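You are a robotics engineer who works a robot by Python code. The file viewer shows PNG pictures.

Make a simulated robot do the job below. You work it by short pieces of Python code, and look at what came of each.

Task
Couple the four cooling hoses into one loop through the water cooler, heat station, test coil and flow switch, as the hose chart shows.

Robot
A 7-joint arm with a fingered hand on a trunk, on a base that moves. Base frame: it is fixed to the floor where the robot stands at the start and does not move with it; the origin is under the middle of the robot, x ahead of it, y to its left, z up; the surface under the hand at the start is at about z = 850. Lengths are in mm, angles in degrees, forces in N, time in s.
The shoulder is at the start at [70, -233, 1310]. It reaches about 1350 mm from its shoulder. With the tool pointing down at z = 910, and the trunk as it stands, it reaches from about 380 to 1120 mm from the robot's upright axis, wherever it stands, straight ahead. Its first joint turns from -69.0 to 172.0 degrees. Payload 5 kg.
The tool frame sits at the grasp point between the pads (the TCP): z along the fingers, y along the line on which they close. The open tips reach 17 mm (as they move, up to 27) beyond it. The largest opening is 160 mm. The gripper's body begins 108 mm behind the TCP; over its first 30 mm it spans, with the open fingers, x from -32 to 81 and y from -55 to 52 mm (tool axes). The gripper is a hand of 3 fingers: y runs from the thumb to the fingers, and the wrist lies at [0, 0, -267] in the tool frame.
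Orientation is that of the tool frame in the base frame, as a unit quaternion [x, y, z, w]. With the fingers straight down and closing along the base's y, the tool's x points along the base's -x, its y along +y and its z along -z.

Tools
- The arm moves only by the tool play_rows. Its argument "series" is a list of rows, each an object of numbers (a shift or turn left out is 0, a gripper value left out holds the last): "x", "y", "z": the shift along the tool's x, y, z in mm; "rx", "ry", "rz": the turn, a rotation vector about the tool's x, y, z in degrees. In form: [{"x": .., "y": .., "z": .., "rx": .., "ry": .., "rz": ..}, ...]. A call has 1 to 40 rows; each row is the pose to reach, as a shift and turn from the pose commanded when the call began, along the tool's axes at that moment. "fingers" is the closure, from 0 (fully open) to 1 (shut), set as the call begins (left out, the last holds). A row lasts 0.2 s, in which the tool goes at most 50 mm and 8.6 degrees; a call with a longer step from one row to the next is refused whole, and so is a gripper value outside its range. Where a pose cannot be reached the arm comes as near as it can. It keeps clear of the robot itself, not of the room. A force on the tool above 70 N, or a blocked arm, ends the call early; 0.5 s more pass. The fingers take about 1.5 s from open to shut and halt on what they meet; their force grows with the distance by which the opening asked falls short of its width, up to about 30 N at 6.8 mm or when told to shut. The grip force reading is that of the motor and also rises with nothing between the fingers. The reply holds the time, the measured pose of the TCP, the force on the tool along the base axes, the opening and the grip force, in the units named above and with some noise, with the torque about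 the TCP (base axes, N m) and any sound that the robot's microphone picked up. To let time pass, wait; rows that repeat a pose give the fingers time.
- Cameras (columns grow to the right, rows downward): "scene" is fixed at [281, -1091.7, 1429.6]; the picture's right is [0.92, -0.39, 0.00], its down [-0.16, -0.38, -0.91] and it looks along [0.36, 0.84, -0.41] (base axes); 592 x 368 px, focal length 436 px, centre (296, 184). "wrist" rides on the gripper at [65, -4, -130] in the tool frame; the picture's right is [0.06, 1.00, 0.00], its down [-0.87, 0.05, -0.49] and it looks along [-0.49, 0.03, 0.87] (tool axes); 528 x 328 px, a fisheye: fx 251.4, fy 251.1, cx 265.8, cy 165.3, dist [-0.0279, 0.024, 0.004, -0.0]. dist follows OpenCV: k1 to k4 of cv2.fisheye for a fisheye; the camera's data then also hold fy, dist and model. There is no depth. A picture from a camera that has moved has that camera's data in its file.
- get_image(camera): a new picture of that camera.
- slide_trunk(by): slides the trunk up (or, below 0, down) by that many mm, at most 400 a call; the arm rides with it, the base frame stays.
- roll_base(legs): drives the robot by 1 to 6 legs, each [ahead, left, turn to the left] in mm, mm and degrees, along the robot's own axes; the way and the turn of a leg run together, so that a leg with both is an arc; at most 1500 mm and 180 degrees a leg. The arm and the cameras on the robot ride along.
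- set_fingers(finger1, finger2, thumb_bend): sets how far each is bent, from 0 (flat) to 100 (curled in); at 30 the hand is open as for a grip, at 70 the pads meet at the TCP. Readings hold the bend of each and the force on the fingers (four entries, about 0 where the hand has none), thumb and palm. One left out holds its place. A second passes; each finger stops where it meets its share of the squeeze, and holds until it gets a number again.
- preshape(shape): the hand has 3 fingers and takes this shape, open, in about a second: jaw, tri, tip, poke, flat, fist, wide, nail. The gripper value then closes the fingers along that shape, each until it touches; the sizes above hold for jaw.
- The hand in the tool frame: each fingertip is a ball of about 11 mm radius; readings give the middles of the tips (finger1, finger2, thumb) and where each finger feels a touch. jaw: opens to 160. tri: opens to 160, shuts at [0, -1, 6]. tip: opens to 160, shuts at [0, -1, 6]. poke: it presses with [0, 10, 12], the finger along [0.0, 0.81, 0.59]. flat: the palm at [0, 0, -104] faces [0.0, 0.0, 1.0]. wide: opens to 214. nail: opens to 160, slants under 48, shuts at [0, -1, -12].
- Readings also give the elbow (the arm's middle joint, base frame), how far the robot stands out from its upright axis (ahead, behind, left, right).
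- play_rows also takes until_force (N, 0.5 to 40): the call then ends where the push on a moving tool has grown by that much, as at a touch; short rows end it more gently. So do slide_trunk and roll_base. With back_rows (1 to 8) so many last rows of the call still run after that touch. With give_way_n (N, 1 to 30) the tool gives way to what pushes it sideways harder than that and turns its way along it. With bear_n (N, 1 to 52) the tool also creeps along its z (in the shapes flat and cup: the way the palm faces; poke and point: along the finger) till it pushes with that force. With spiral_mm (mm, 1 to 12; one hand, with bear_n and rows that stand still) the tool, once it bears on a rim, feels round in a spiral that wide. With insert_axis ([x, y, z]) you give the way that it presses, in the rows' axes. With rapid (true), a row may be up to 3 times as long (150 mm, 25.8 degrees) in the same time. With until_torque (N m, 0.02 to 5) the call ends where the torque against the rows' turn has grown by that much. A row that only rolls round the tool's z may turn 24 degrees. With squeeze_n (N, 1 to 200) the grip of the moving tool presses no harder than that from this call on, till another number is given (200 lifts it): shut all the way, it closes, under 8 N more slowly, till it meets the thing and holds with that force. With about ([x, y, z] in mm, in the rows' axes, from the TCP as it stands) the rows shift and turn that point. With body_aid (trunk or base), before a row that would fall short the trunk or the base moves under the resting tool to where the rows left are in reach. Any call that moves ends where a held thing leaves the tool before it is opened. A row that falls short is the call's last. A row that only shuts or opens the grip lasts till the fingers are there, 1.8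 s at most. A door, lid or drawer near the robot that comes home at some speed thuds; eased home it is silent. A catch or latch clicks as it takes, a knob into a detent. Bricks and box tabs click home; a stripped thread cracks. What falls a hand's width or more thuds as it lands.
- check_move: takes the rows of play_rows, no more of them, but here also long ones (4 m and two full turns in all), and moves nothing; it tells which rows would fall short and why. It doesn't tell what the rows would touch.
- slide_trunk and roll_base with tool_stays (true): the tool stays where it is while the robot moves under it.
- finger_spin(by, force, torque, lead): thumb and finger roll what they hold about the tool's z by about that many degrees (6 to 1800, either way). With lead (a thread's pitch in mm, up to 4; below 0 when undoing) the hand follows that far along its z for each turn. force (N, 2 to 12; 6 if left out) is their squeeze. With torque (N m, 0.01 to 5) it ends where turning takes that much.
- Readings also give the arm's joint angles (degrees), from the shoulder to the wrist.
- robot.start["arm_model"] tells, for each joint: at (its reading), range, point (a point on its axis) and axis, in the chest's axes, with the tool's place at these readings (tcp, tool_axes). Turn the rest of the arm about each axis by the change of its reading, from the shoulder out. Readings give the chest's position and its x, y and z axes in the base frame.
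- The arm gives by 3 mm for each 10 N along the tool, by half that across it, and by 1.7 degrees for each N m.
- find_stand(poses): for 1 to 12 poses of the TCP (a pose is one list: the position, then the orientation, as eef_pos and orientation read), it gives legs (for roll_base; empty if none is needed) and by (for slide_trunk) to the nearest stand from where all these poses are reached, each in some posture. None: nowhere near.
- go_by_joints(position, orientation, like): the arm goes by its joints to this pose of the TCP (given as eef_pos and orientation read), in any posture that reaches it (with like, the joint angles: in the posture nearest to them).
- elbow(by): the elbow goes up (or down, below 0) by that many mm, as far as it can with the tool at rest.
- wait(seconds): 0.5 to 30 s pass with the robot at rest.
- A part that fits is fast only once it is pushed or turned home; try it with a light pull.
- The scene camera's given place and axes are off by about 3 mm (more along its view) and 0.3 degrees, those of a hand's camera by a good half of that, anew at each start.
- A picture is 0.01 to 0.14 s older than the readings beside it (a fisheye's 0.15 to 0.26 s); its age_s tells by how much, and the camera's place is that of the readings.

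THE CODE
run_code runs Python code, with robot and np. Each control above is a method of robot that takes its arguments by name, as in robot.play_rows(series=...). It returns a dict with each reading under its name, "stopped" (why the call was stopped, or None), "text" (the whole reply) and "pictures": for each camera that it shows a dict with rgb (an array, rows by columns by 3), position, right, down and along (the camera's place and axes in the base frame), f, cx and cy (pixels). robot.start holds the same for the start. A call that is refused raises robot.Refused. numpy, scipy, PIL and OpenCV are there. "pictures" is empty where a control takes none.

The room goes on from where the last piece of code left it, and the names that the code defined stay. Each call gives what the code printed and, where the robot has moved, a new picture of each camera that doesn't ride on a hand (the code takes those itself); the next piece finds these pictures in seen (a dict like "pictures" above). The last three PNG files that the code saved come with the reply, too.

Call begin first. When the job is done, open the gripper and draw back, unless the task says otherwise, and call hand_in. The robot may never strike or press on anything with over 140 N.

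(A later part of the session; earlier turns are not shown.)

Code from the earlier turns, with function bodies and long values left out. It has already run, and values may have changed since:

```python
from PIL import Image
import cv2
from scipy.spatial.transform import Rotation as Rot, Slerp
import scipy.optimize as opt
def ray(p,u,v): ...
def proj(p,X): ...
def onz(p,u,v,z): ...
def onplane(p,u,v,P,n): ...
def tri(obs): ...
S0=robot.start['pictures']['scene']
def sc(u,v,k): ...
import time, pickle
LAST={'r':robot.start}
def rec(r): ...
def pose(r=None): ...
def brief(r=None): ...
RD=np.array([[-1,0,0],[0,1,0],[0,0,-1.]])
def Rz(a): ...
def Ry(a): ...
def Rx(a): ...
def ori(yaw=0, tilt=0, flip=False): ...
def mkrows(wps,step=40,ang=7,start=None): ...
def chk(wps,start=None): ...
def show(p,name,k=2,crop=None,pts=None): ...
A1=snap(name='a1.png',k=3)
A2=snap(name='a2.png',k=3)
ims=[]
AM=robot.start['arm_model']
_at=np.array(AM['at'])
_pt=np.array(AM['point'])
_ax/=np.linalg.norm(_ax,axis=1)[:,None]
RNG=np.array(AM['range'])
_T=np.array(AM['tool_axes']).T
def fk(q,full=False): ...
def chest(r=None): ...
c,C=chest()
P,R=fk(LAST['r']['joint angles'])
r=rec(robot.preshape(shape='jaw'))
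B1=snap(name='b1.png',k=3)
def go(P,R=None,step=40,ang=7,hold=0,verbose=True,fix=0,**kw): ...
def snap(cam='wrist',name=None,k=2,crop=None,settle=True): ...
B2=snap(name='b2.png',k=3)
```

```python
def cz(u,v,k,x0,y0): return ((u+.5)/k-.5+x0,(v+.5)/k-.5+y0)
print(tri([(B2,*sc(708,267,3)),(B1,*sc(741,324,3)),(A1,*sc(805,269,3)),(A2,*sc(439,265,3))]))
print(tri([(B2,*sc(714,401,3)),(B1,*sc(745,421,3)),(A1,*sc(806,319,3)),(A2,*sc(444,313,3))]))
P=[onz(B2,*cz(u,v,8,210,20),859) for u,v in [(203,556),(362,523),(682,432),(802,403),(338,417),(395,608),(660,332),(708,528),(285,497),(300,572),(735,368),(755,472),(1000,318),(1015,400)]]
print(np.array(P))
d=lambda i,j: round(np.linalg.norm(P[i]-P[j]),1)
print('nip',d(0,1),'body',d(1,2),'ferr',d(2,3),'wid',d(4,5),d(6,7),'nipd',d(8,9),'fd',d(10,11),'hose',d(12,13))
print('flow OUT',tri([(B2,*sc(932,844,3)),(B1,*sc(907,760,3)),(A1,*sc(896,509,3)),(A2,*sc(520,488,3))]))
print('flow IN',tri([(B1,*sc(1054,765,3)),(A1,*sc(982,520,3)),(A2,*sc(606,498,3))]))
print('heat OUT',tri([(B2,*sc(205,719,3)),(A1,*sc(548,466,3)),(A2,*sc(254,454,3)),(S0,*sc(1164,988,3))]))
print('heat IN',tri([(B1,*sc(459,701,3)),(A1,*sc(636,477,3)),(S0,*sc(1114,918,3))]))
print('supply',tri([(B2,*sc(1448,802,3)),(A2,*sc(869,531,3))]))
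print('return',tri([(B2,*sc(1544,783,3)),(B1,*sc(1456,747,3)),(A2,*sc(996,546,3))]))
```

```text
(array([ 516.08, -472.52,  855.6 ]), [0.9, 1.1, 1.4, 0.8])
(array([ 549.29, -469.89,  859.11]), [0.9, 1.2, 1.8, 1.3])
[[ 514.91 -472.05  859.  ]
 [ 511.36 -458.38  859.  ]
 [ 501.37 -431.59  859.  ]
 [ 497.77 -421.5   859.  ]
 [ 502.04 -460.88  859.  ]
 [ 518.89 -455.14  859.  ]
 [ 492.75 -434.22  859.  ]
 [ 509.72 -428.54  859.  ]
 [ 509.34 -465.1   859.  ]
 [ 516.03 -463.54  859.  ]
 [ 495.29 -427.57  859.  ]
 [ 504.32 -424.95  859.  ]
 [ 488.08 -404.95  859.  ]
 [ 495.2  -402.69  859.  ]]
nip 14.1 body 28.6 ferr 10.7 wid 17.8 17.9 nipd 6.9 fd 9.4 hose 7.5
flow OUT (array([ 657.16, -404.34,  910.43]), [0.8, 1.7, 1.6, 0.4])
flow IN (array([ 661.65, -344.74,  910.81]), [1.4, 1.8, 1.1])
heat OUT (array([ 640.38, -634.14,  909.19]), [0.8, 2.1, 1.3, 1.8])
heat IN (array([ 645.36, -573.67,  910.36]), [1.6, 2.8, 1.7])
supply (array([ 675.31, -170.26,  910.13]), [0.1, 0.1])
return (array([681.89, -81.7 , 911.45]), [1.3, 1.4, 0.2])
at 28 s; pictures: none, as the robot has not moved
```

```python
go([500,-450,1100],RD,hold=2)
s=snap('scene'); P,R=pose()
pts=[P+R@np.array([x,0,z]) for x in (-75,-50,-25,0) for z in (0,-50,-100,-150,-200,-250,-300)]
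uv=proj(s,pts); c=proj(s,P+R@np.array([0,0,-150]))[0]
show(s,'h.png',6,(c[0]-70,c[1]-100,c[0]+70,c[1]+100),uv)
def ik(P,R,q0,marg=8,w=0.0):
    lo=RNG[:,0]+marg;hi=RNG[:,1]-marg;q=np.clip(np.array(q0,float),lo,hi);mid=RNG.mean(1);hw=(RNG[:,1]-RNG[:,0])/2
    for it in range(60):
        p,Rm,pts,axs=fk(q,True)
        e=np.r_[(P-p)/300,Rot.from_matrix(R@Rm.T).as_rotvec()]
        J=np.vstack([np.cross(axs,p-pts).T/300,axs.T])
        Ji=J.T@np.linalg.inv(J@J.T+1e-4*np.eye(6))
        g=-((q-mid)/hw)**5*0.3
        dq=Ji@e+(np.eye(7)-Ji@J)@g*(it<45)
        dq*=min(1,0.3/np.abs(dq).max()); q=np.clip(q+np.degrees(dq),lo,hi)
    p,Rm=fk(q)
    return q,np.linalg.norm(P-p),np.degrees(np.linalg.norm(Rot.from_matrix(R@Rm.T).as_rotvec()))
q0=LAST['r']['joint angles']
for zc in (1310,1450):
  for x in (450,600,750,900):
    out=[]
    for y in (-600,-400,-200,0,200,400):
        q,e,ea=ik(np.array([x,y,880-zc]),RD,q0)
        out.append('%3d(%4d)'%(min((q-RNG[:,0])[:6].min(),(RNG[:,1]-q)[:6].min()) if e<2 and ea<1 else -1,q[6]))
    print(zc,x,out)
```

```text
t 31.0 pos [499.6, -452.6, 1097.6] F [0.9, -1.0, 0.0] M [-0.02, 0.01, -0.03] w 160.1 gf 0.0 J [-14.2, 121.5, 16.2, 134.7, -67.5, 20.8, 57.3] stop None
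1310 450 [' 19(  34)', ' -1(  62)', ' -1(  93)', ' -1( 114)', ' -1( 131)', ' -1( 143)']
1310 600 [' 25(  37)', ' 14(  60)', ' -1(  81)', ' -1(  99)', ' -1( 113)', ' -1( 125)']
1310 750 [' 10(  37)', ' -1(  55)', ' -1(  71)', ' -1(  86)', ' -1( 100)', ' -1( 112)']
1310 900 [' -1(  38)', ' -1(  49)', ' -1(  62)', ' -1(  76)', ' -1(  89)', ' -1( 101)']
1450 450 [' 22(  30)', ' -1(  60)', ' -1(  87)', ' -1( 111)', ' -1( 130)', ' -1( 146)']
1450 600 [' -1(  39)', ' -1(  61)', ' -1(  79)', ' -1(  97)', ' -1( 112)', ' -1( 126)']
1450 750 [' -1(  46)', ' -1(  58)', ' -1(  72)', ' -1(  86)', ' -1( 100)', ' -1( 113)']
1450 900 [' -1(  46)', ' -1(  54)', ' -1(  66)', ' -1(  78)', ' -1(  91)', ' -1( 103)']
at 31 s; pictures: scene, h.png
```

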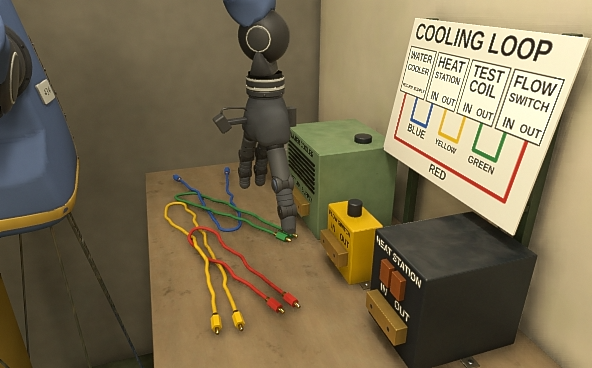

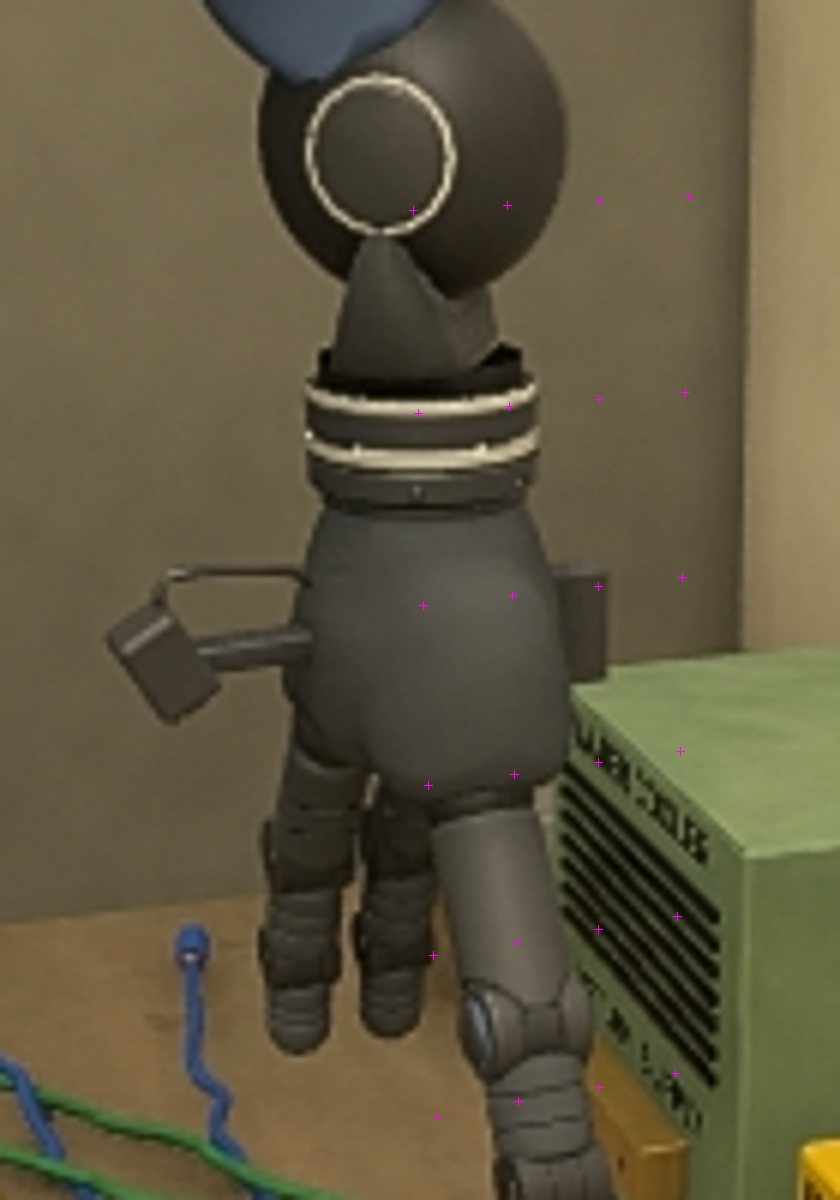

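```python
def _rod(a,t):
    K=np.array([[0,-a[2],a[1]],[a[2],0,-a[0]],[-a[1],a[0],0]]);return np.eye(3)+np.sin(t)*K+(1-np.cos(t))*K@K
def fk(q,full=False):
    R=np.eye(3);t=np.zeros(3);pts=[];axs=[]
    for i in range(7):
        pts.append(R@_pt[i]+t);axs.append(R@_ax[i])
        Ri=_rod(_ax[i],np.radians(q[i]-_at[i]))
        t=t+R@(_pt[i]-Ri@_pt[i]);R=R@Ri
    P=R@np.array(AM['tcp'])+t
    return (P,R@_T,np.array(pts),np.array(axs)) if full else (P,R@_T)
def ik(P,R,q0):
    def res(q):
        p,Rm=fk(q); m=np.minimum(q-RNG[:,0],RNG[:,1]-q)
        return np.r_[(P-p)/5,np.degrees(Rot.from_matrix(R@Rm.T).as_rotvec()),0.3*np.exp(-m/12)]
    s=opt.least_squares(res,np.clip(q0,RNG[:,0]+1,RNG[:,1]-1),bounds=(RNG[:,0],RNG[:,1]),max_nfev=60)
    q=s.x;p,Rm=fk(q)
    return q,np.linalg.norm(P-p),np.degrees(np.linalg.norm(Rot.from_matrix(R@Rm.T).as_rotvec()))
t0=time.time()
for zc in (1160,1310,1450):
  for x in (450,600,750,900):
    out=[]
    for y in (-600,-400,-200,0,200):
        q,e,ea=ik(np.array([x,y,880-zc]),RD,np.array(q0))
        m=np.minimum(q-RNG[:,0],RNG[:,1]-q)[:6]
        out.append('%3d J%d(%4d)'%(m.min() if e<2 and ea<1 else -1,m.argmin()+1,q[6]))
    print(zc,x,out)
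print(time.time()-t0)
print(chk([([600,-200,900],RD)]))
print(chk([([660,-80,930],RD)]))
print(chk([([660,140,930],RD)]))
```

```text
1160 450 [' 16 J4(  35)', '  1 J4(  65)', ' -1 J4(  94)', ' -1 J2( 110)', ' -1 J1( 109)']
1160 600 [' 23 J2(  36)', ' 19 J2(  59)', '  6 J2(  82)', ' -1 J1(  93)', ' -1 J1(  97)']
1160 750 [' 17 J2(  31)', ' 11 J2(  51)', '  1 J2(  68)', ' -1 J1(  80)', ' -1 J1(  87)']
1160 900 ['  5 J2(  24)', '  1 J2(  40)', ' -1 J1(  55)', ' -1 J1(  70)', ' -1 J1(  79)']
1310 450 [' 19 J4(  34)', '  5 J4(  62)', '  1 J4(  93)', ' -1 J1(  98)', ' -1 J1(  99)']
1310 600 [' 24 J1(  36)', ' 13 J1(  59)', '  1 J2(  81)', ' -1 J1(  88)', ' -1 J1(  91)']
1310 750 [' 10 J1(  37)', '  6 J1(  54)', ' -1 J1(  69)', ' -1 J1(  78)', ' -1 J2(  84)']
1310 900 [' -1 J2(  42)', ' -1 J1(  49)', ' -1 J1(  62)', ' -1 J1(  71)', ' -1 J2(  77)']
1450 450 [' 18 J5(  24)', '  3 J1(  59)', ' -1 J1(  78)', ' -1 J1(  84)', ' -1 J1(  89)']
1450 600 [' 17 J5(  24)', '  1 J1(  60)', ' -1 J1(  74)', ' -1 J1(  80)', ' -1 J2(  84)']
1450 750 [' -1 J1(  53)', ' -1 J1(  60)', ' -1 J1(  68)', ' -1 J2(  75)', ' -1 J2(  80)']
1450 900 [' -1 J1(  53)', ' -1 J1(  57)', ' -1 J1(  64)', ' -1 J2(  70)', ' -1 J2(  75)']
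3.8571486473083496
every row is in reach
fingertips at the last pose, as now bent (base frame): [[585.0, -106.0, 892.0], [615.0, -106.0, 892.0], [600.0, -290.0, 895.0]]
would fall short: row 3 (row 3: joint 1, 2 at its end (1 is at the shoulder); short by 72.0 mm and 0.0 degrees; another posture of the arm reaches the last pose; with body_aid the robot looks for a place from which the rows are in reach)
fingertips at the last pose, as now bent (base frame): [[646.0, 14.0, 921.0], [676.0, 14.0, 921.0], [660.0, -170.0, 924.0]]
would fall short: row 3, 4, 5 (row 3: joint 1, 2 at its end (1 is at the shoulder); short by 20.0 mm and 0.0 degrees; another posture of the arm reaches the last pose; with body_aid the robot looks for a place from which the rows are in reach)
fingertips at the last pose, as now bent (base frame): [[646.0, 234.0, 920.0], [676.0, 234.0, 920.0], [661.0, 50.0, 923.0]]
at 31 s; pictures: scene
```

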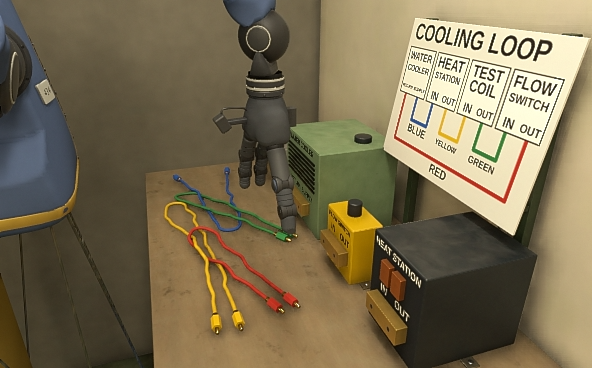

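```python
rng=np.random.default_rng(0)
def sols(P,R,n=14):
    out=[]
    for i in range(n):
        q,e,ea=ik(P,R,RNG[:,0]+(RNG[:,1]-RNG[:,0])*rng.uniform(.1,.9,7))
        if e<2 and ea<1 and not any(np.abs(q-o)[:6].max()<15 for o in out): out.append(q)
    return out
for P in [(650,-600,-400),(650,-200,-400),(690,140,-400),(450,-450,-440),(450,280,-440)]:
    print(P)
    for q in sols(np.array(P,float),RD):
        m=np.minimum(q-RNG[:,0],RNG[:,1]-q)[:6]
        print('   ',q.round(0),'marg',m.min().round(0),'elbow',fk(q,True)[2][3].round(0))
```

```text
(650, -600, -400)
    [-44. 123.  14. 104. -51.  15.  36.] marg 22.0 elbow [ 308. -692.  206.]
    [112.  -1. 124. 104.  53.  14.  79.] marg 22.0 elbow [ 594. -243.  195.]
    [ 117.   71. -131.  102.  -73.    6.   29.] marg 11.0 elbow [ 267. -747.   79.]
(650, -200, -400)
    [ 111.   39. -125.  119.  -63.    4.   76.] marg 21.0 elbow [ 500. -553.  148.]
    [-63. 145.  45. 119. -55.   7.  78.] marg 2.0 elbow [ 502. -523.  199.]
(690, 140, -400)
    [ 109.    4. -120.   99.  -58.   14.   94.] marg 26.0 elbow [ 605. -229.  165.]
(450, -450, -440)
    [ 113.   79. -130.  135.  -75.   -8.   53.] marg 9.0 elbow [ 198. -773.   35.]
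    [114.  -9. 131. 135.  48.  -6.  65.] marg 9.0 elbow [ 586. -167.  208.]
    [-39. 116.  10. 135. -53.  -6.  55.] marg 9.0 elbow [ 255. -726.  180.]
(450, 280, -440)
    [ 102.  -12. -110.  110.  -65.    3.  121.] marg 11.0 elbow [600. -77.  99.]
at 31 s; pictures: none, as the robot has not moved
```

```python
go([480,-600,1250],RD,hold=1)
c,C=chest()
q,e,ea=ik(C.T@(np.array([480,-560,1250])-c),C.T@RD,np.array([113,79,-130,135,-75,-8,53.]));print(q,e,ea,c+C@fk(q,True)[2][3])
qa=np.array(LAST['r']['joint angles'])
for t in np.linspace(0,1,9):
    f=fk(qa+(q-qa)*t,True);print((c+C@f[0]).round(0),(c+C@f[2][3]).round(0))
```

```text
t 32.7 pos [479.6, -594.9, 1251.2] F [-0.2, 0.4, -0.5] M [-0.03, 0.02, 0.01] w 160.1 gf 0.0 J [9.4, 132.2, -5.5, 121.1, -70.6, 37.9, 32.0] stop None
  off by 5.3 0.3 []
[  7.9  133.02  -3.55 123.47 -68.05  37.95  36.56] 0.001598806006729101 0.0005545668739163151 [  53.69 -645.69 1692.91]
[ 476. -588. 1257.] [  45. -652. 1686.]
[ 477. -584. 1256.] [  46. -651. 1686.]
[ 478. -581. 1255.] [  47. -650. 1687.]
[ 478. -577. 1254.] [  48. -650. 1688.]
[ 479. -574. 1253.] [  49. -649. 1689.]
[ 479. -570. 1253.] [  50. -648. 1690.]
[ 479. -567. 1252.] [  51. -647. 1691.]
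[ 480. -564. 1251.] [  53. -646. 1692.]
[ 480. -560. 1250.] [  54. -646. 1693.]
at 33 s; pictures: scene
```

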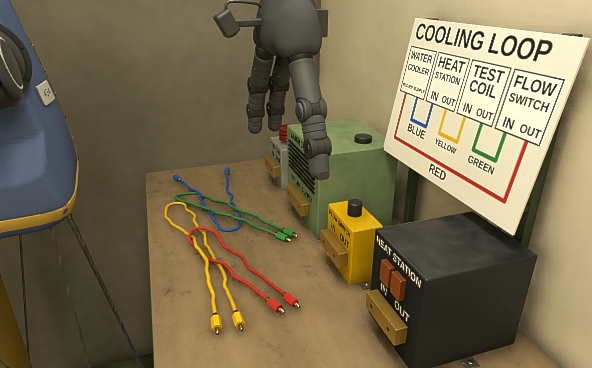

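```python
def path(qa,q):
    c,C=chest()
    for t in np.linspace(0,1,9):
        f=fk(qa+(q-qa)*t,True);print('   ',(c+C@f[0]).round(0),(c+C@f[2][3]).round(0),f[1][:,2].round(2))
for P in [(500,-400,1100),(520,-250,1150),(550,-200,1200)]:
    q,e,ea=ik(C.T@(np.array(P)-c),C.T@RD,np.array([111,39,-125,119,-63,4,76.]));print(P,q,e,ea)
    q2,e,ea=ik(C.T@(np.array(P)-c),C.T@RD,qa);print(q2,e,ea)
    path(q2,q)
```

```text
(500, -400, 1100) [ 148.4    64.82 -138.27  136.45  -79.1    19.81   63.6 ] 0.014650550994676818 0.001265737521061713
[-18.48 126.27  20.19 136.76 -62.47  21.15  64.36] 0.007074752371018576 0.0013199358086982667
    [ 500. -400. 1100.] [ 211. -679. 1624.] [ 0.   -0.01 -1.  ]
    [ 468. -473. 1107.] [  95. -726. 1580.] [ 0.06  0.06 -1.  ]
    [ 443. -492. 1084.] [  27. -763. 1497.] [ 0.11  0.19 -0.98]
    [ 440. -465. 1052.] [  17. -786. 1406.] [ 0.12  0.32 -0.94]
    [ 454. -412. 1031.] [  57. -796. 1337.] [ 0.09  0.42 -0.9 ]
    [ 471. -360. 1027.] [ 127. -793. 1313.] [ 0.03  0.44 -0.9 ]
    [ 485. -332. 1036.] [ 198. -780. 1343.] [-0.02  0.37 -0.93]
    [ 496. -344. 1058.] [ 239. -759. 1418.] [-0.03  0.21 -0.98]
    [ 500. -400. 1100.] [ 230. -731. 1518.] [ 0.   -0.01 -1.  ]
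(520, -250, 1150) [ 144.02   46.88 -128.02  136.9   -68.07   27.03   83.19] 0.007401333119516118 0.001306426215023709
[-34.7  133.83  50.17 136.93 -66.6   27.14  83.27] 0.006739566380315331 0.0014234178263728375
    [ 520. -250. 1150.] [ 322. -619. 1633.] [ 0.   -0.01 -1.  ]
    [ 509. -373. 1181.] [ 170. -695. 1616.] [ 0.09  0.05 -0.99]
    [ 483. -427. 1168.] [  69. -752. 1528.] [ 0.16  0.21 -0.97]
    [ 479. -409. 1135.] [  47. -786. 1413.] [ 0.18  0.4  -0.9 ]
    [ 492. -337. 1112.] [ 103. -795. 1322.] [ 0.13  0.55 -0.82]
    [ 503. -250. 1109.] [ 205. -780. 1297.] [ 0.03  0.6  -0.8 ]
    [ 503. -189. 1113.] [ 305. -743. 1353.] [-0.07  0.51 -0.86]
    [ 506. -185. 1120.] [ 356. -689. 1475.] [-0.08  0.29 -0.95]
    [ 520. -250. 1150.] [ 326. -623. 1625.] [ 0.   -0.01 -1.  ]
(550, -200, 1200) [ 145.74   39.97 -125.75  131.27  -66.05   32.98   85.02] 0.0029719414879459485 0.0004904130129608525
[-37.21 138.59  58.35 131.16 -69.61  32.48  84.7 ] 0.0034670086287173075 0.0016992637662648859
    [ 550. -200. 1200.] [ 352. -581. 1651.] [ 0.   -0.01 -1.  ]
    [ 544. -353. 1244.] [ 185. -673. 1641.] [ 0.11  0.06 -0.99]
    [ 515. -434. 1234.] [  71. -744. 1548.] [ 0.19  0.23 -0.95]
    [ 509. -428. 1194.] [  45. -785. 1420.] [ 0.22  0.44 -0.87]
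    [ 527. -350. 1166.] [ 110. -795. 1319.] [ 0.16  0.62 -0.77]
    [ 541. -243. 1164.] [ 227. -773. 1295.] [ 0.02  0.68 -0.74]
    [ 537. -159. 1169.] [ 338. -725. 1364.] [-0.1   0.57 -0.81]
    [ 534. -138. 1172.] [ 386. -655. 1505.] [-0.11  0.33 -0.94]
    [ 550. -200. 1200.] [ 340. -571. 1670.] [ 0.   -0.01 -1.  ]
at 33 s; pictures: none, as the robot has not moved
```

```python
rec(robot.play_rows(series=[{}]*3,fingers=0.7))
go([510,-350,1180],RD,hold=1)
try:
    r=rec(robot.go_by_joints(position=[520,-280,1160],orientation=[0,1,0,0],like=[144,50,-129,137,-69,27,80])); print(r['text'])
except robot.Refused as e: print('REF',e)
```

```text
t 37.6 pos [513.6, -352.1, 1178.8] F [-0.7, -0.1, -0.1] M [-0.01, 0.0, 0.02] w 47.2 gf 0.1 J [-13.8, 135.6, 24.4, 135.7, -58.3, 31.6, 70.7] stop None
  off by 4.3 0.3 []
REF it found no way there; nothing moved
at 38 s; pictures: scene
```

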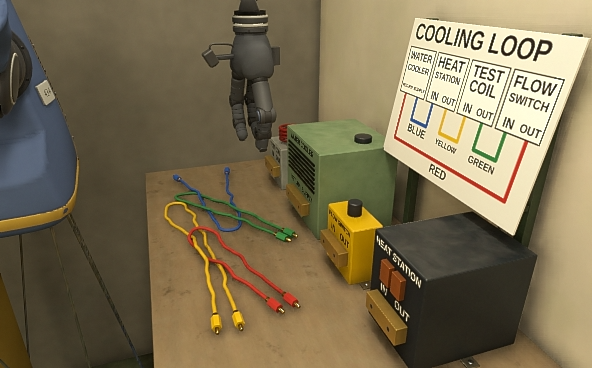

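```python
for P in [(520,-280,1080),(540,-200,1080),(540,-100,1100),(520,-400,1030)]:
    q,e,ea=ik(C.T@(np.array(P)-c),C.T@RD,np.array([111,39,-125,119,-63,4,76.]));print(P,q,e,ea)
    try:
        r=rec(robot.go_by_joints(position=list(P),orientation=[0,1,0,0],like=[float(x) for x in q])); print(r['text']);break
    except robot.Refused as e: print('REF',e)
```

```text
(520, -280, 1080) [ 136.97   51.03 -129.57  138.04  -69.1    18.12   80.35] 0.009061636954648643 0.0016401595365040018
REF it found no way there; nothing moved
(540, -200, 1080) [ 133.1    41.16 -125.46  135.68  -64.52   18.63   88.72] 0.006020729753368778 0.0010982453830412177
REF it found no way there; nothing moved
(540, -100, 1100) [ 132.74   29.99 -120.79  133.3   -60.     21.78   99.07] 0.004022353891627333 0.0007335591910153033
REF it found no way there; nothing moved
(520, -400, 1030) [ 136.73   65.38 -135.58  134.44  -76.4    11.48   62.99] 0.008806734834025337 0.0010648154013934079
clock: 49.9
eef_pos: [521.7, -399.2, 1029.9]
orientation: [-0.001, 1.0, 0.002, 0.001]
ft_force: [0.9, 0.2, 0.6]
moment: [0.0, 0.0, 0.01]
gripper_width: 47.2
gripper_force: 0.0
shape: jaw
bend: [58.0, 58.0, 58.0]
finger forces: [0.1, 0.1, 0.0, 0.0, 0.1, 0.0]
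fingertips: [[14.5, 35.5, 6.7], [-15.4, 35.5, 8.2], [0.0, -35.8, 5.6]]
joint angles: [138.3, 64.4, -137.0, 135.2, -75.3, 11.8, 64.0]
elbow: [267.3, -728.4, 1491.4]
trunk travel left (down, up): [-700.0, 240.0]
robot x, y, heading: [1.8, -3.3, 0.0]
stands out: [577.0, 280.0, 280.0, 831.0]
chest position: [4.6, -6.6, 1309.4]
chest axes: [[1.0, 0.0, -0.0029], [0.0, 1.0, 0.0052], [0.0029, -0.0052, 1.0]]
at 50 s; pictures: scene
```

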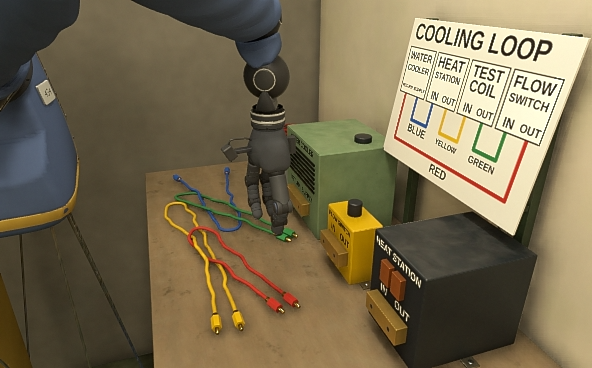

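```python
print(chk([([540,-130,1000],RD),([560,120,1000],RD),([560,220,1000],RD)]))
go([540,-130,1000],RD,hold=1,fingers=0.0)
C1=snap(name='c1.png',k=3)
go([560,120,1000],RD,hold=1)
C2=snap(name='c2.png',k=3)
```

```text
every row is in reach
fingertips at the last pose, as now bent (base frame): [[545.0, 254.0, 990.0], [575.0, 254.0, 990.0], [559.0, 183.0, 993.0]]
t 51.9 pos [538.8, -131.9, 1000.7] F [-0.2, -0.2, -0.2] M [0.01, -0.01, -0.02] w 160.2 gf 0.1 J [120.6, 33.5, -120.0, 135.1, -64.2, 9.6, 97.1] stop None
t 54.5 pos [560.4, 120.8, 997.1] F [0.5, 0.2, 0.3] M [0.01, -0.01, 0.0] w 160.2 gf 0.0 J [115.2, 6.9, -111.2, 118.3, -63.0, 13.6, 110.0] stop None
at 55 s; pictures: scene, c1.png, c2.png
```

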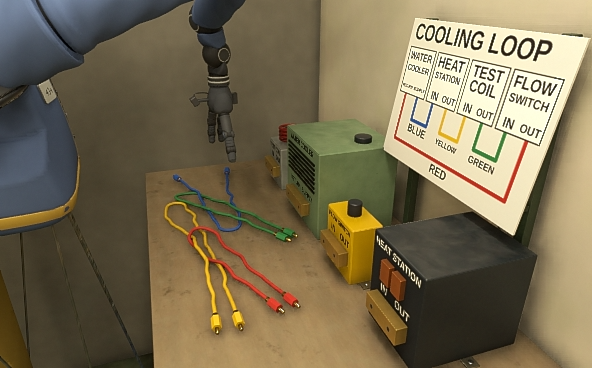

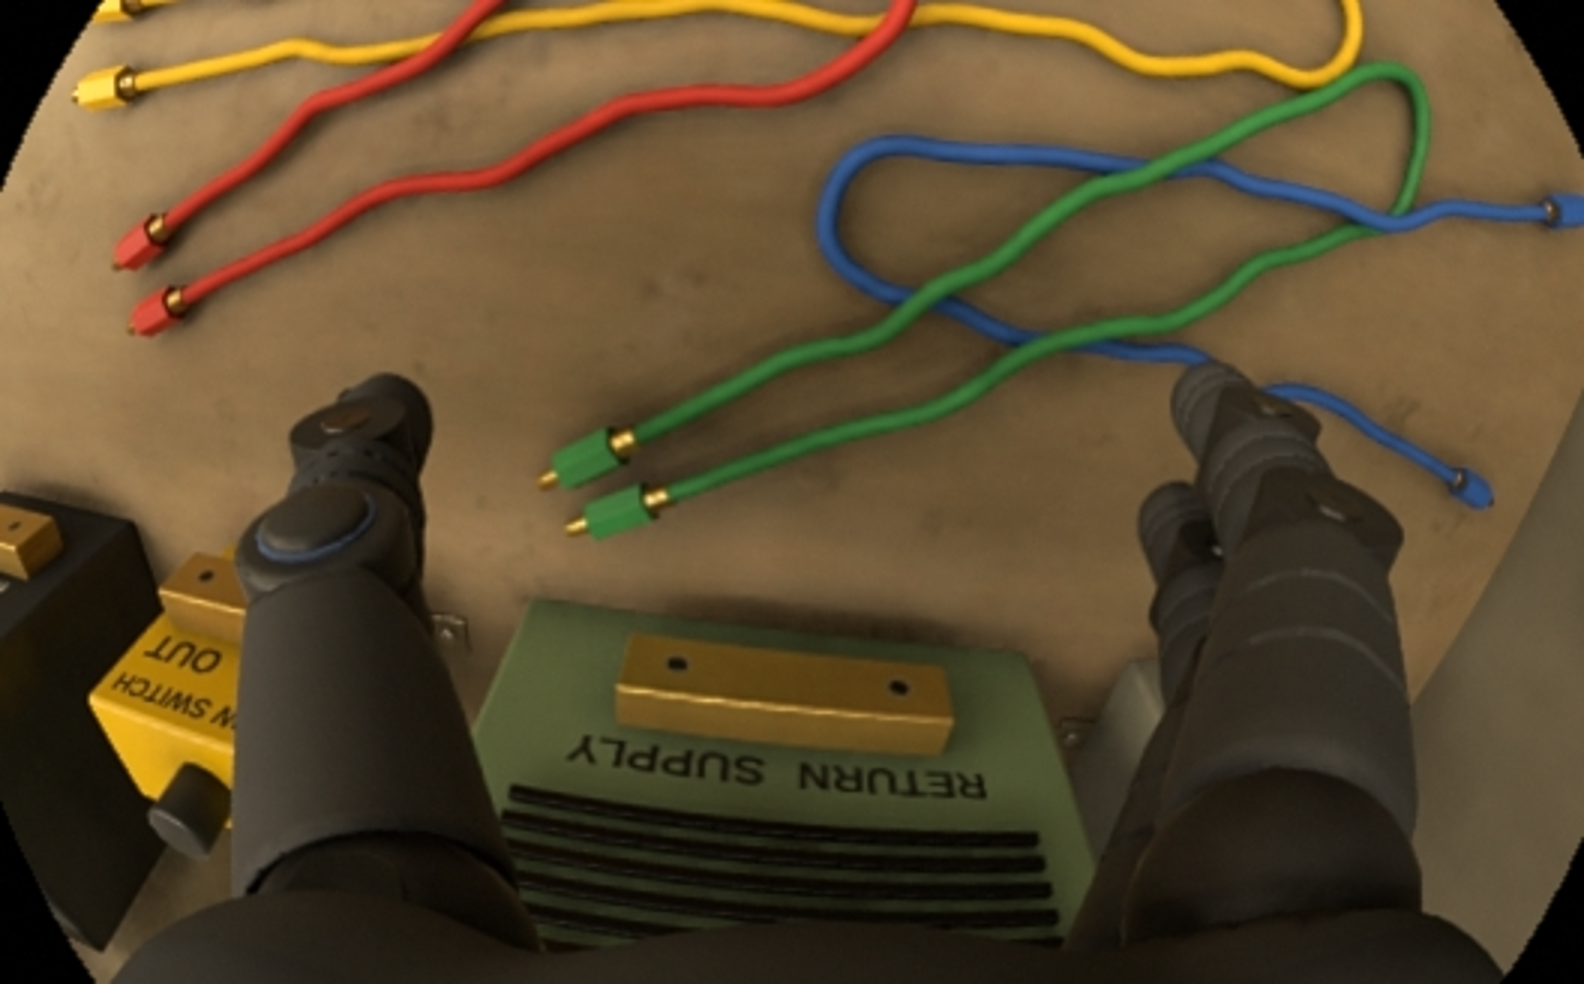

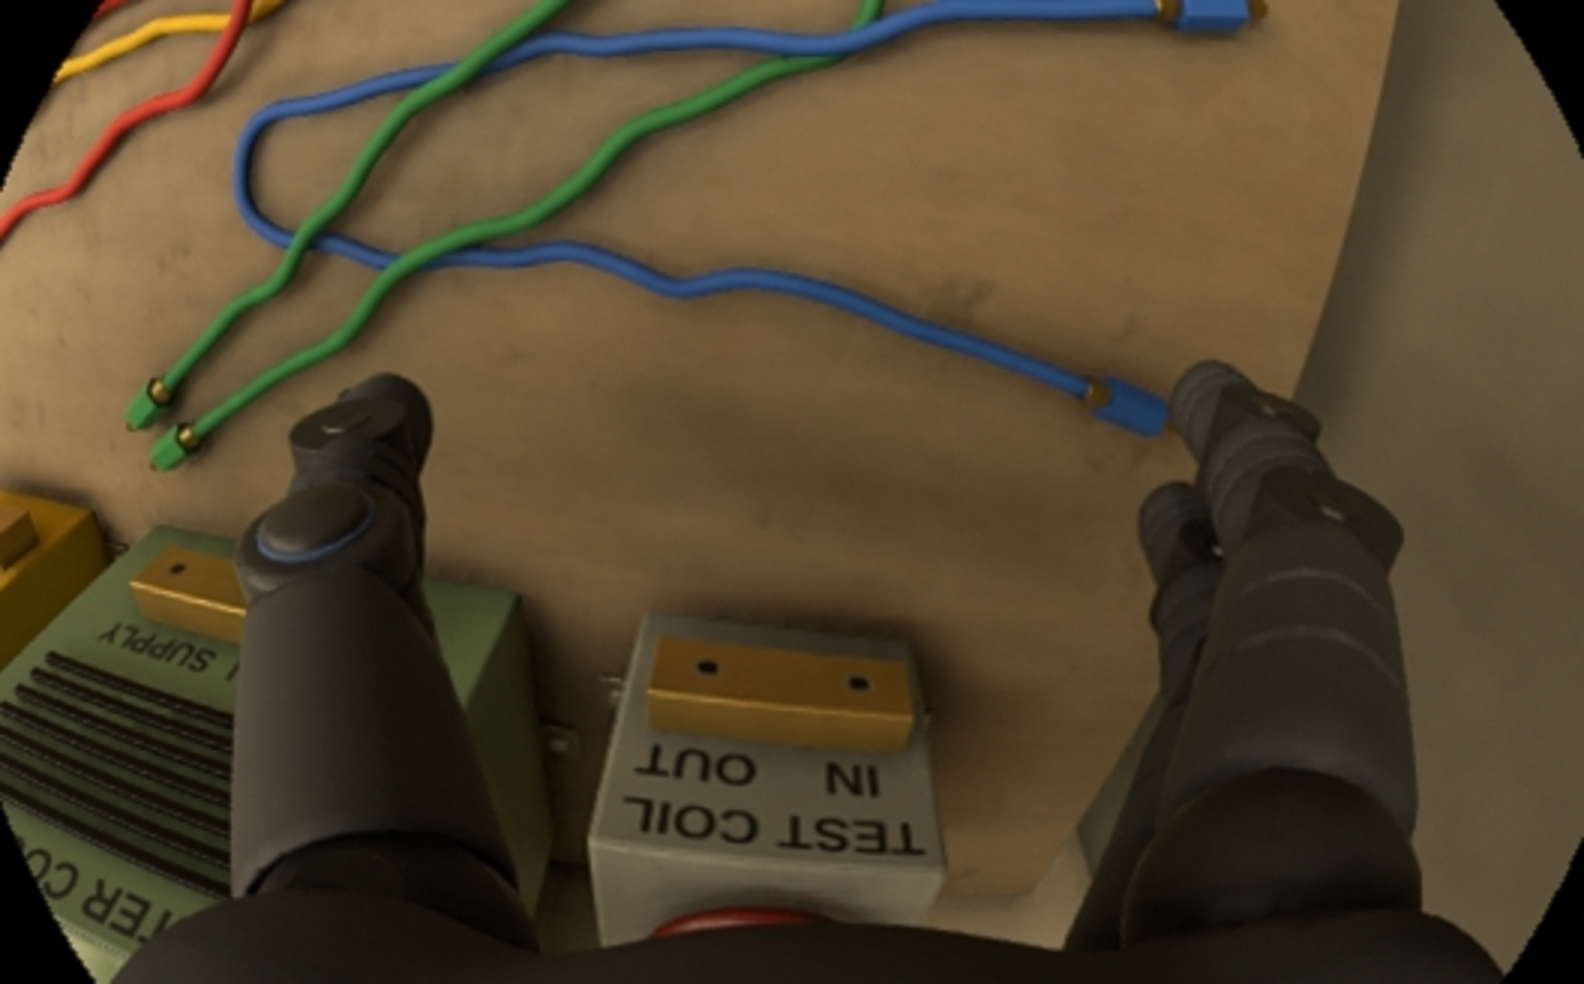

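```python
print(chk([([560,-100,1150],RD),([660,-330,1200],ori(0,50))]))
go([560,-100,1150],RD)
go([660,-330,1200],ori(0,50),hold=1)
D=snap(); Image.fromarray(show(D,None,3)).rotate(180).save('d.png')
```

```text
would fall short: row 4 (row 4: joint 3, 4 at its end (1 is at the shoulder); short by 29.0 mm and 6.0 degrees; the last pose is in reach with the trunk moved by -50.0 mm; with body_aid the robot looks for a place from which the rows are in reach)
fingertips at the last pose, as now bent (base frame): [[656.0, -240.0, 1185.0], [675.0, -240.0, 1208.0], [664.0, -423.0, 1197.0]]
t 56.9 pos [560.5, -100.4, 1150.5] F [0.0, -0.5, -0.1] M [-0.03, 0.03, 0.01] w 160.2 gf 0.0 J [130.5, 32.7, -111.3, 129.7, -69.5, 26.9, 95.6] stop None
t 60.1 pos [643.5, -291.6, 1196.4] F [-0.4, 0.3, -0.1] M [0.01, 0.02, 0.03] w 160.2 gf 0.0 J [158.3, 46.3, -146.5, 144.2, -53.1, -16.2, 82.9] stop None
  off by 41.9 8.4 ['out of reach, approached as far as the arm can: row 7 (row 7: joint 3, 4 at its end (1 is at the shoulder); short by 11.0 mm and 2.0 degrees)']
at 61 s; pictures: scene, d.png
```

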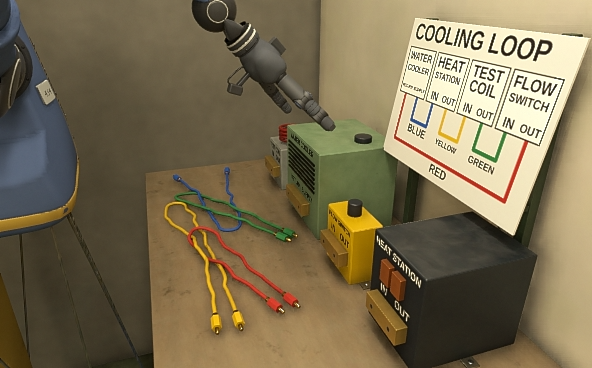

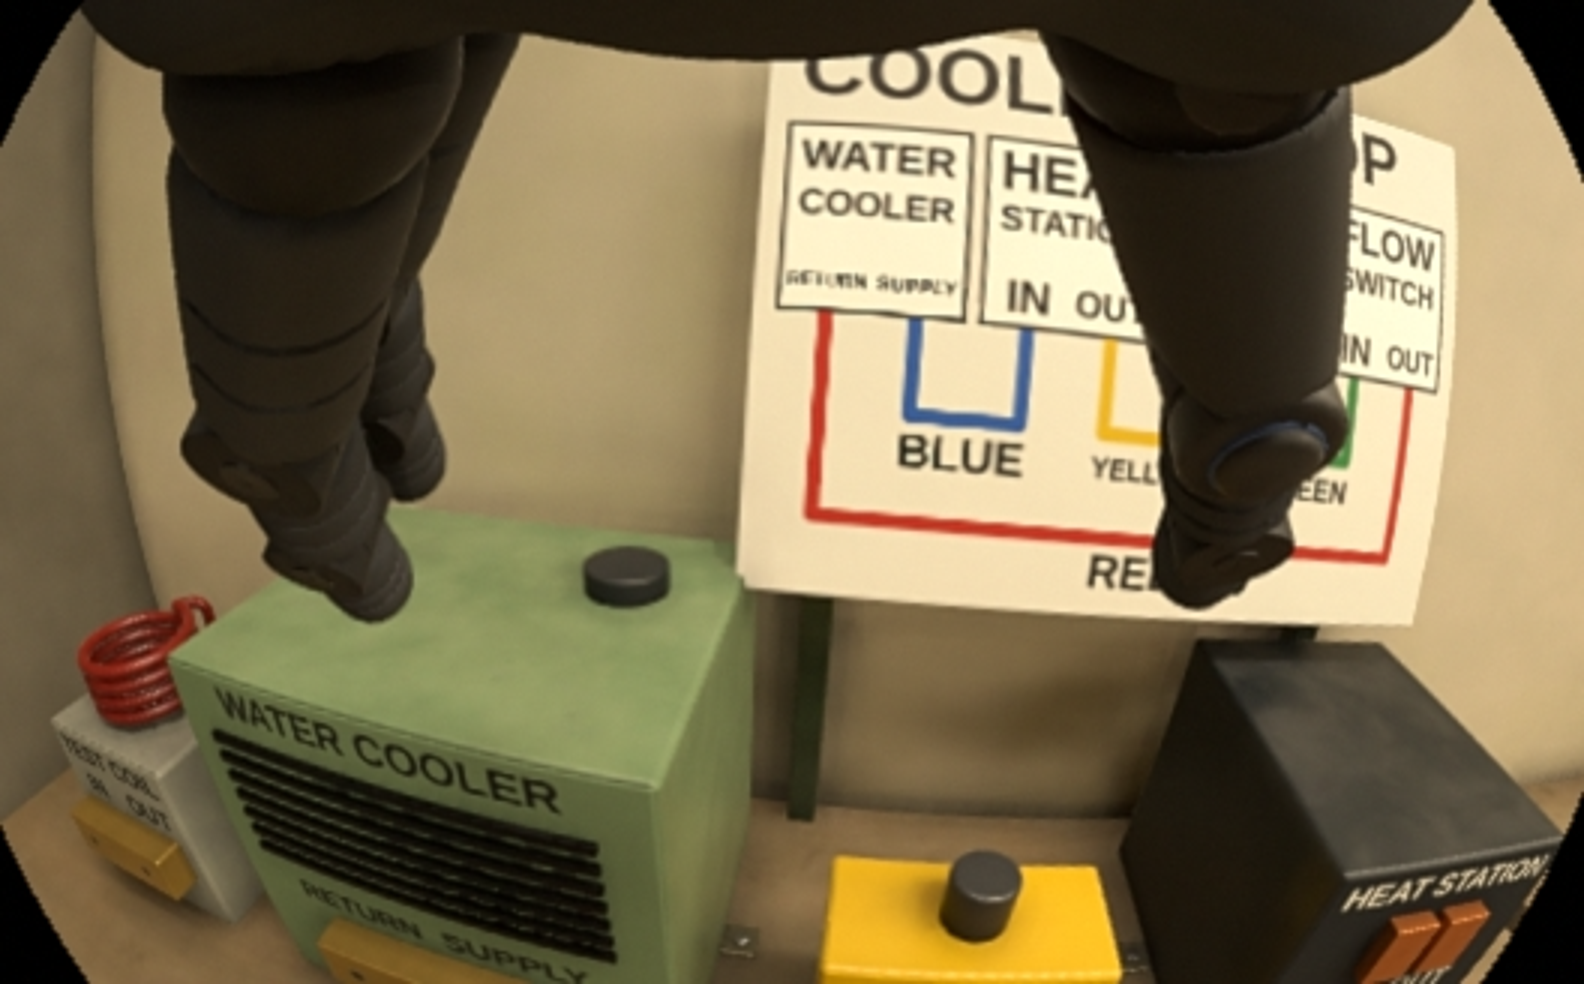

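```python
go([560,-150,1150],RD)
CAL=[A1,A2,B1,B2,C1,C2]
YAW=-4.5
views=[([600,110,940],YAW),([590,110,1000],YAW+35),([590,110,1000],YAW-35),([585,-125,940],YAW),([570,-125,1000],YAW+30),([570,-125,1000],YAW-30),([570,-375,940],YAW),([550,-375,1000],YAW+30),([550,-375,1000],YAW-30),([550,-600,940],YAW),([540,-600,1000],YAW-30)]
print(chk([(P,ori(y)) for P,y in views]))
for P,y in views:
    r=go(P,ori(y),hold=1,step=35)
    if r['stopped']: break
    CAL.append(snap())
Image.fromarray(np.vstack([np.hstack([CAL[min(6+i*3+j,len(CAL)-1)]['rgb'] for j in range(3)]) for i in range(4)])).save('cal.png')
```

```text
t 62.2 pos [561.1, -148.8, 1148.3] F [-1.0, 0.5, -0.1] M [0.0, -0.02, 0.01] w 160.2 gf 0.1 J [136.7, 35.5, -120.1, 131.4, -65.4, 27.3, 92.0] stop None
would fall short: row 26 (row 26: joint 3, 5 at its end (1 is at the shoulder); short by 22.0 mm and 11.0 degrees; another posture of the arm reaches the last pose; with body_aid the robot looks for a place from which the rows are in reach)
fingertips at the last pose, as now bent (base frame): [[579.0, -517.0, 993.0], [603.0, -534.0, 993.0], [488.0, -676.0, 994.0]]
t 65.0 pos [600.3, 112.3, 937.7] F [0.2, 0.1, -1.1] M [0.01, 0.01, 0.02] w 160.2 gf 0.0 J [113.7, 5.7, -118.8, 114.0, -57.0, 11.4, 110.3] stop None
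t 67.0 pos [589.7, 108.2, 1002.4] F [0.5, 0.1, 0.3] M [0.06, -0.04, -0.01] w 160.2 gf 0.0 J [121.2, 6.2, -118.8, 116.7, -54.5, 16.9, 77.1] stop None
t 70.1 pos [591.4, 109.4, 998.9] F [-0.8, -0.4, -0.5] M [0.0, -0.02, 0.01] w 160.2 gf 0.1 J [116.2, 8.1, -113.2, 115.9, -62.1, 15.1, 145.7] stop None
t 72.8 pos [582.8, -124.9, 939.9] F [0.5, -0.7, -0.1] M [0.02, 0.01, 0.01] w 160.2 gf 0.1 J [118.2, 29.4, -127.5, 128.6, -57.7, 5.6, 97.8] stop None
t 74.9 pos [570.6, -124.8, 999.2] F [-0.3, 0.6, 0.4] M [-0.02, 0.03, -0.02] w 160.2 gf 0.2 J [124.3, 29.5, -126.6, 131.0, -58.1, 11.2, 69.0] stop None
t 77.6 pos [570.5, -125.1, 1001.3] F [-1.0, -0.2, 0.2] M [-0.02, 0.01, -0.02] w 160.2 gf 0.2 J [122.8, 31.2, -123.8, 131.4, -60.7, 10.6, 129.5] stop None
t 80.3 pos [570.0, -376.1, 941.4] F [0.1, -0.1, -0.4] M [0.01, 0.01, 0.01] w 160.2 gf 0.0 J [121.8, 60.3, -131.4, 128.8, -70.3, 3.9, 67.8] stop None
t 82.4 pos [550.2, -372.6, 997.8] F [0.0, 0.2, 0.2] M [0.01, 0.06, 0.01] w 160.2 gf 0.0 J [127.4, 61.2, -129.4, 132.7, -74.9, 8.3, 41.0] stop None
t 85.2 pos [551.2, -375.2, 1000.5] F [-0.4, -0.6, -0.6] M [0.01, 0.0, 0.0] w 160.2 gf 0.2 J [126.8, 62.3, -128.6, 132.3, -75.0, 8.2, 100.2] stop None
t 87.7 pos [551.7, -599.0, 937.0] F [0.0, -0.6, -0.1] M [0.01, 0.01, 0.01] w 160.2 gf 0.1 J [127.8, 81.6, -133.4, 116.6, -82.6, 1.5, 37.4] stop None
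t 89.2 pos [546.6, -597.0, 980.1] F [-0.6, 1.1, 0.0] M [0.04, -0.01, -0.03] w 160.2 gf 0.1 J [143.8, 80.3, -145.5, 117.9, -84.4, 5.6, 58.3] stop None
  off by 21.2 10.0 ['out of reach, approached as far as the arm can: row 4 (row 4: joint 3, 5 at its end (1 is at the shoulder); short by 10.0 mm and 4.0 degrees)']
at 90 s; pictures: scene, cal.png
```

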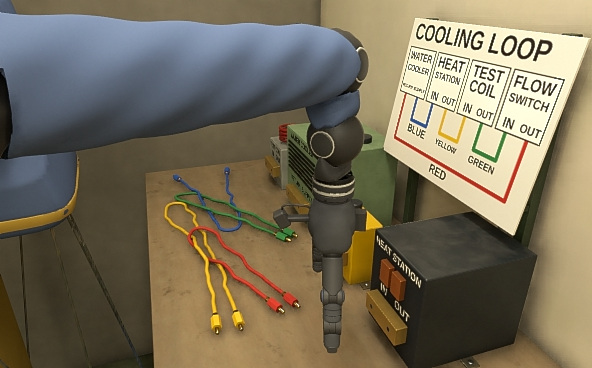

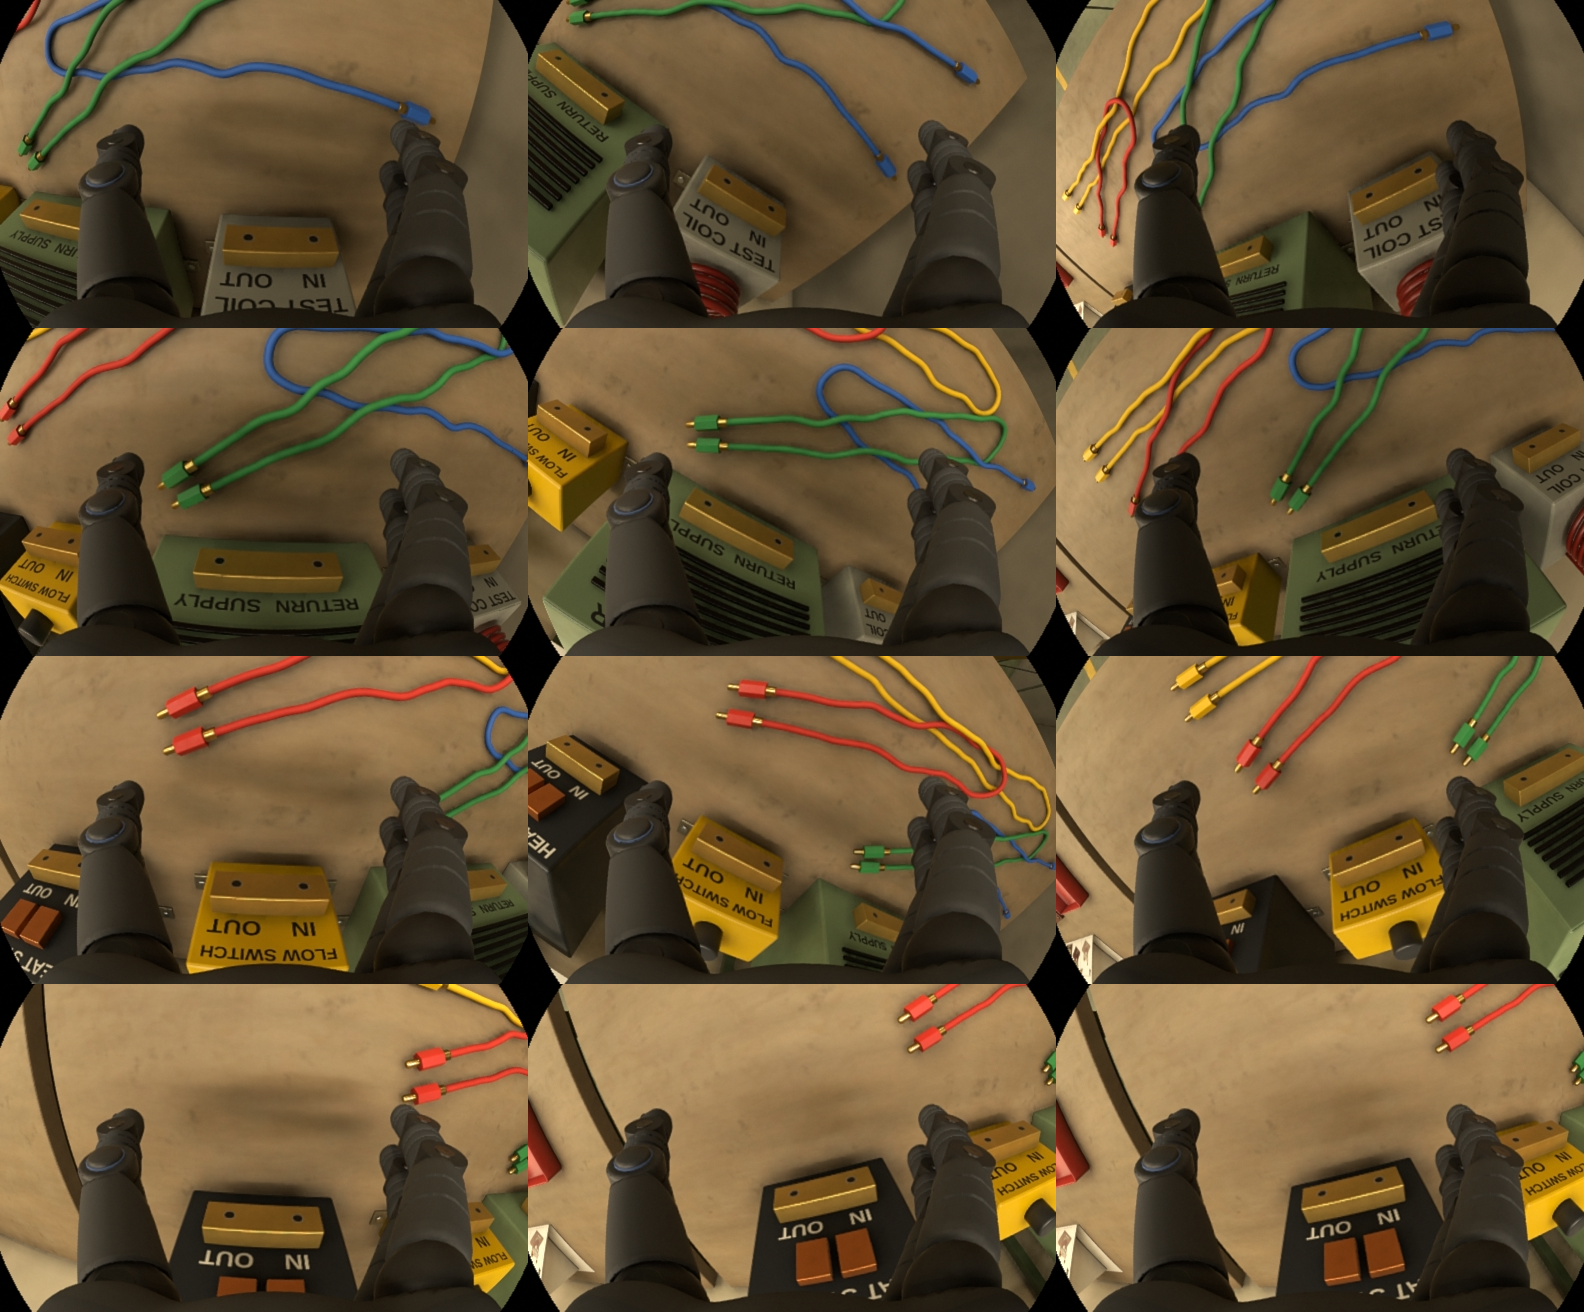

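```python
from scipy import ndimage as ndi
go([540,-450,1000],ori(YAW),hold=1)
H={'hOUT':[640.4,-634.1,910],'hIN':[645,-574,910],'fOUT':[657.2,-404.3,910.4],'fIN':[661.7,-344.7,910.5],'SUP':[675.3,-170.3,910],'RET':[681.9,-81.7,911]}
H['cOUT']=tri([(C2,*sc(707,666,3)),(CAL[6],248,237),(CAL[7],727-528,181)])[0];H['cIN']=tri([(C2,*sc(859,683,3)),(CAL[6],313,239),(CAL[7],767-528,207)])[0]
print(H['cOUT'],H['cIN'])
def hole(p,X,rad=5):
    u,v=proj(p,X)[0]
    if not(10<u<518 and 10<v<318): return None
    g=p['rgb'][...,0].astype(float); iu,iv=int(round(u)),int(round(v)); w=9
    win=g[iv-w:iv+w+1,iu-w:iu+w+1]; sm=ndi.gaussian_filter(win,0.8)
    yy,xx=np.mgrid[-w:w+1,-w:w+1]
    m=np.where(np.hypot(xx,yy)<=rad,sm,999);j,i=np.unravel_index(m.argmin(),m.shape)
    d=np.hypot(xx-xx[j,i],yy-yy[j,i]); dist=np.linalg.norm(np.array(X)-p['position']); rp=251*4.2/dist
    ring=(d>rp+0.8)&(d<rp+2.3); bg=np.median(win[ring])
    if bg<85 or sm[j,i]>0.7*bg or np.percentile(win[ring],10)<0.7*bg: return None
    wt=np.clip(bg*0.88-win,0,None)*(d<rp+1)
    return np.array([iu+(wt*xx).sum()/wt.sum(),iv+(wt*yy).sum()/wt.sum()])
OBS=[]
for i,p in enumerate(CAL):
    for k,X in H.items():
        uv=hole(p,X)
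        if uv is not None and np.linalg.norm(np.array(X)-p['position'])<380: OBS.append((i,k,uv))
names=list(H)
def corr(p,x):
    B=np.array([p['right'],p['down'],p['along']]).T; q=dict(p)
    q['position']=np.array(p['position'])+B@x[:3]; B2=B@Rot.from_rotvec(np.radians(x[3:6])).as_matrix()
    q['right'],q['down'],q['along']=B2.T; return q
def res(x):
    r=[proj(corr(CAL[i],x),x[6+3*names.index(k):9+3*names.index(k)])[0]-uv for i,k,uv in OBS]
    return np.r_[np.concatenate(r)/0.3,x[:3]/2,x[3:6]/0.25]
s=opt.least_squares(res,np.r_[np.zeros(6),np.concatenate([H[k] for k in names])],loss='soft_l1')
HE=s.x[:6];print(len(OBS),HE,np.sqrt(np.diag(np.linalg.inv(s.jac.T@s.jac)))[:9]); e=s.fun[:-6].reshape(-1,2)*.3;print('rms',np.sqrt((e**2).mean()),np.abs(e).max())
for j,k in enumerate(names): H[k]=s.x[6+3*j:9+3*j];print(k,H[k],sum(o[1]==k for o in OBS))
XY=np.array([H[k] for k in names]);f=np.polyfit(XY[:,1],XY[:,0],1);print(np.degrees(np.arctan(f[0])),XY[:,0]-np.polyval(f,XY[:,1]))
```

```text
t 91.2 pos [539.5, -452.9, 1000.9] F [0.4, 0.2, 0.2] M [-0.03, -0.02, 0.02] w 160.2 gf 0.1 J [136.6, 68.8, -138.6, 130.0, -77.4, 8.9, 59.9] stop None
[695.5   93.72 911.79] [712.74 154.69 898.63]
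Traceback (most recent call last):
  File "code18", line 33, in <module>
    HE=s.x[:6];print(len(OBS),HE,np.sqrt(np.diag(np.linalg.inv(s.jac.T@s.jac)))[:9]); e=s.fun[:-6].reshape(-1,2)*.3;print('rms',np.sqrt((e**2).mean()),np.abs(e).max())
                                                 ~~~~~~~~~~~~~^^^^^^^^^^^^^^^
numpy.linalg.LinAlgError: Singular matrix
at 91 s; pictures: scene
```

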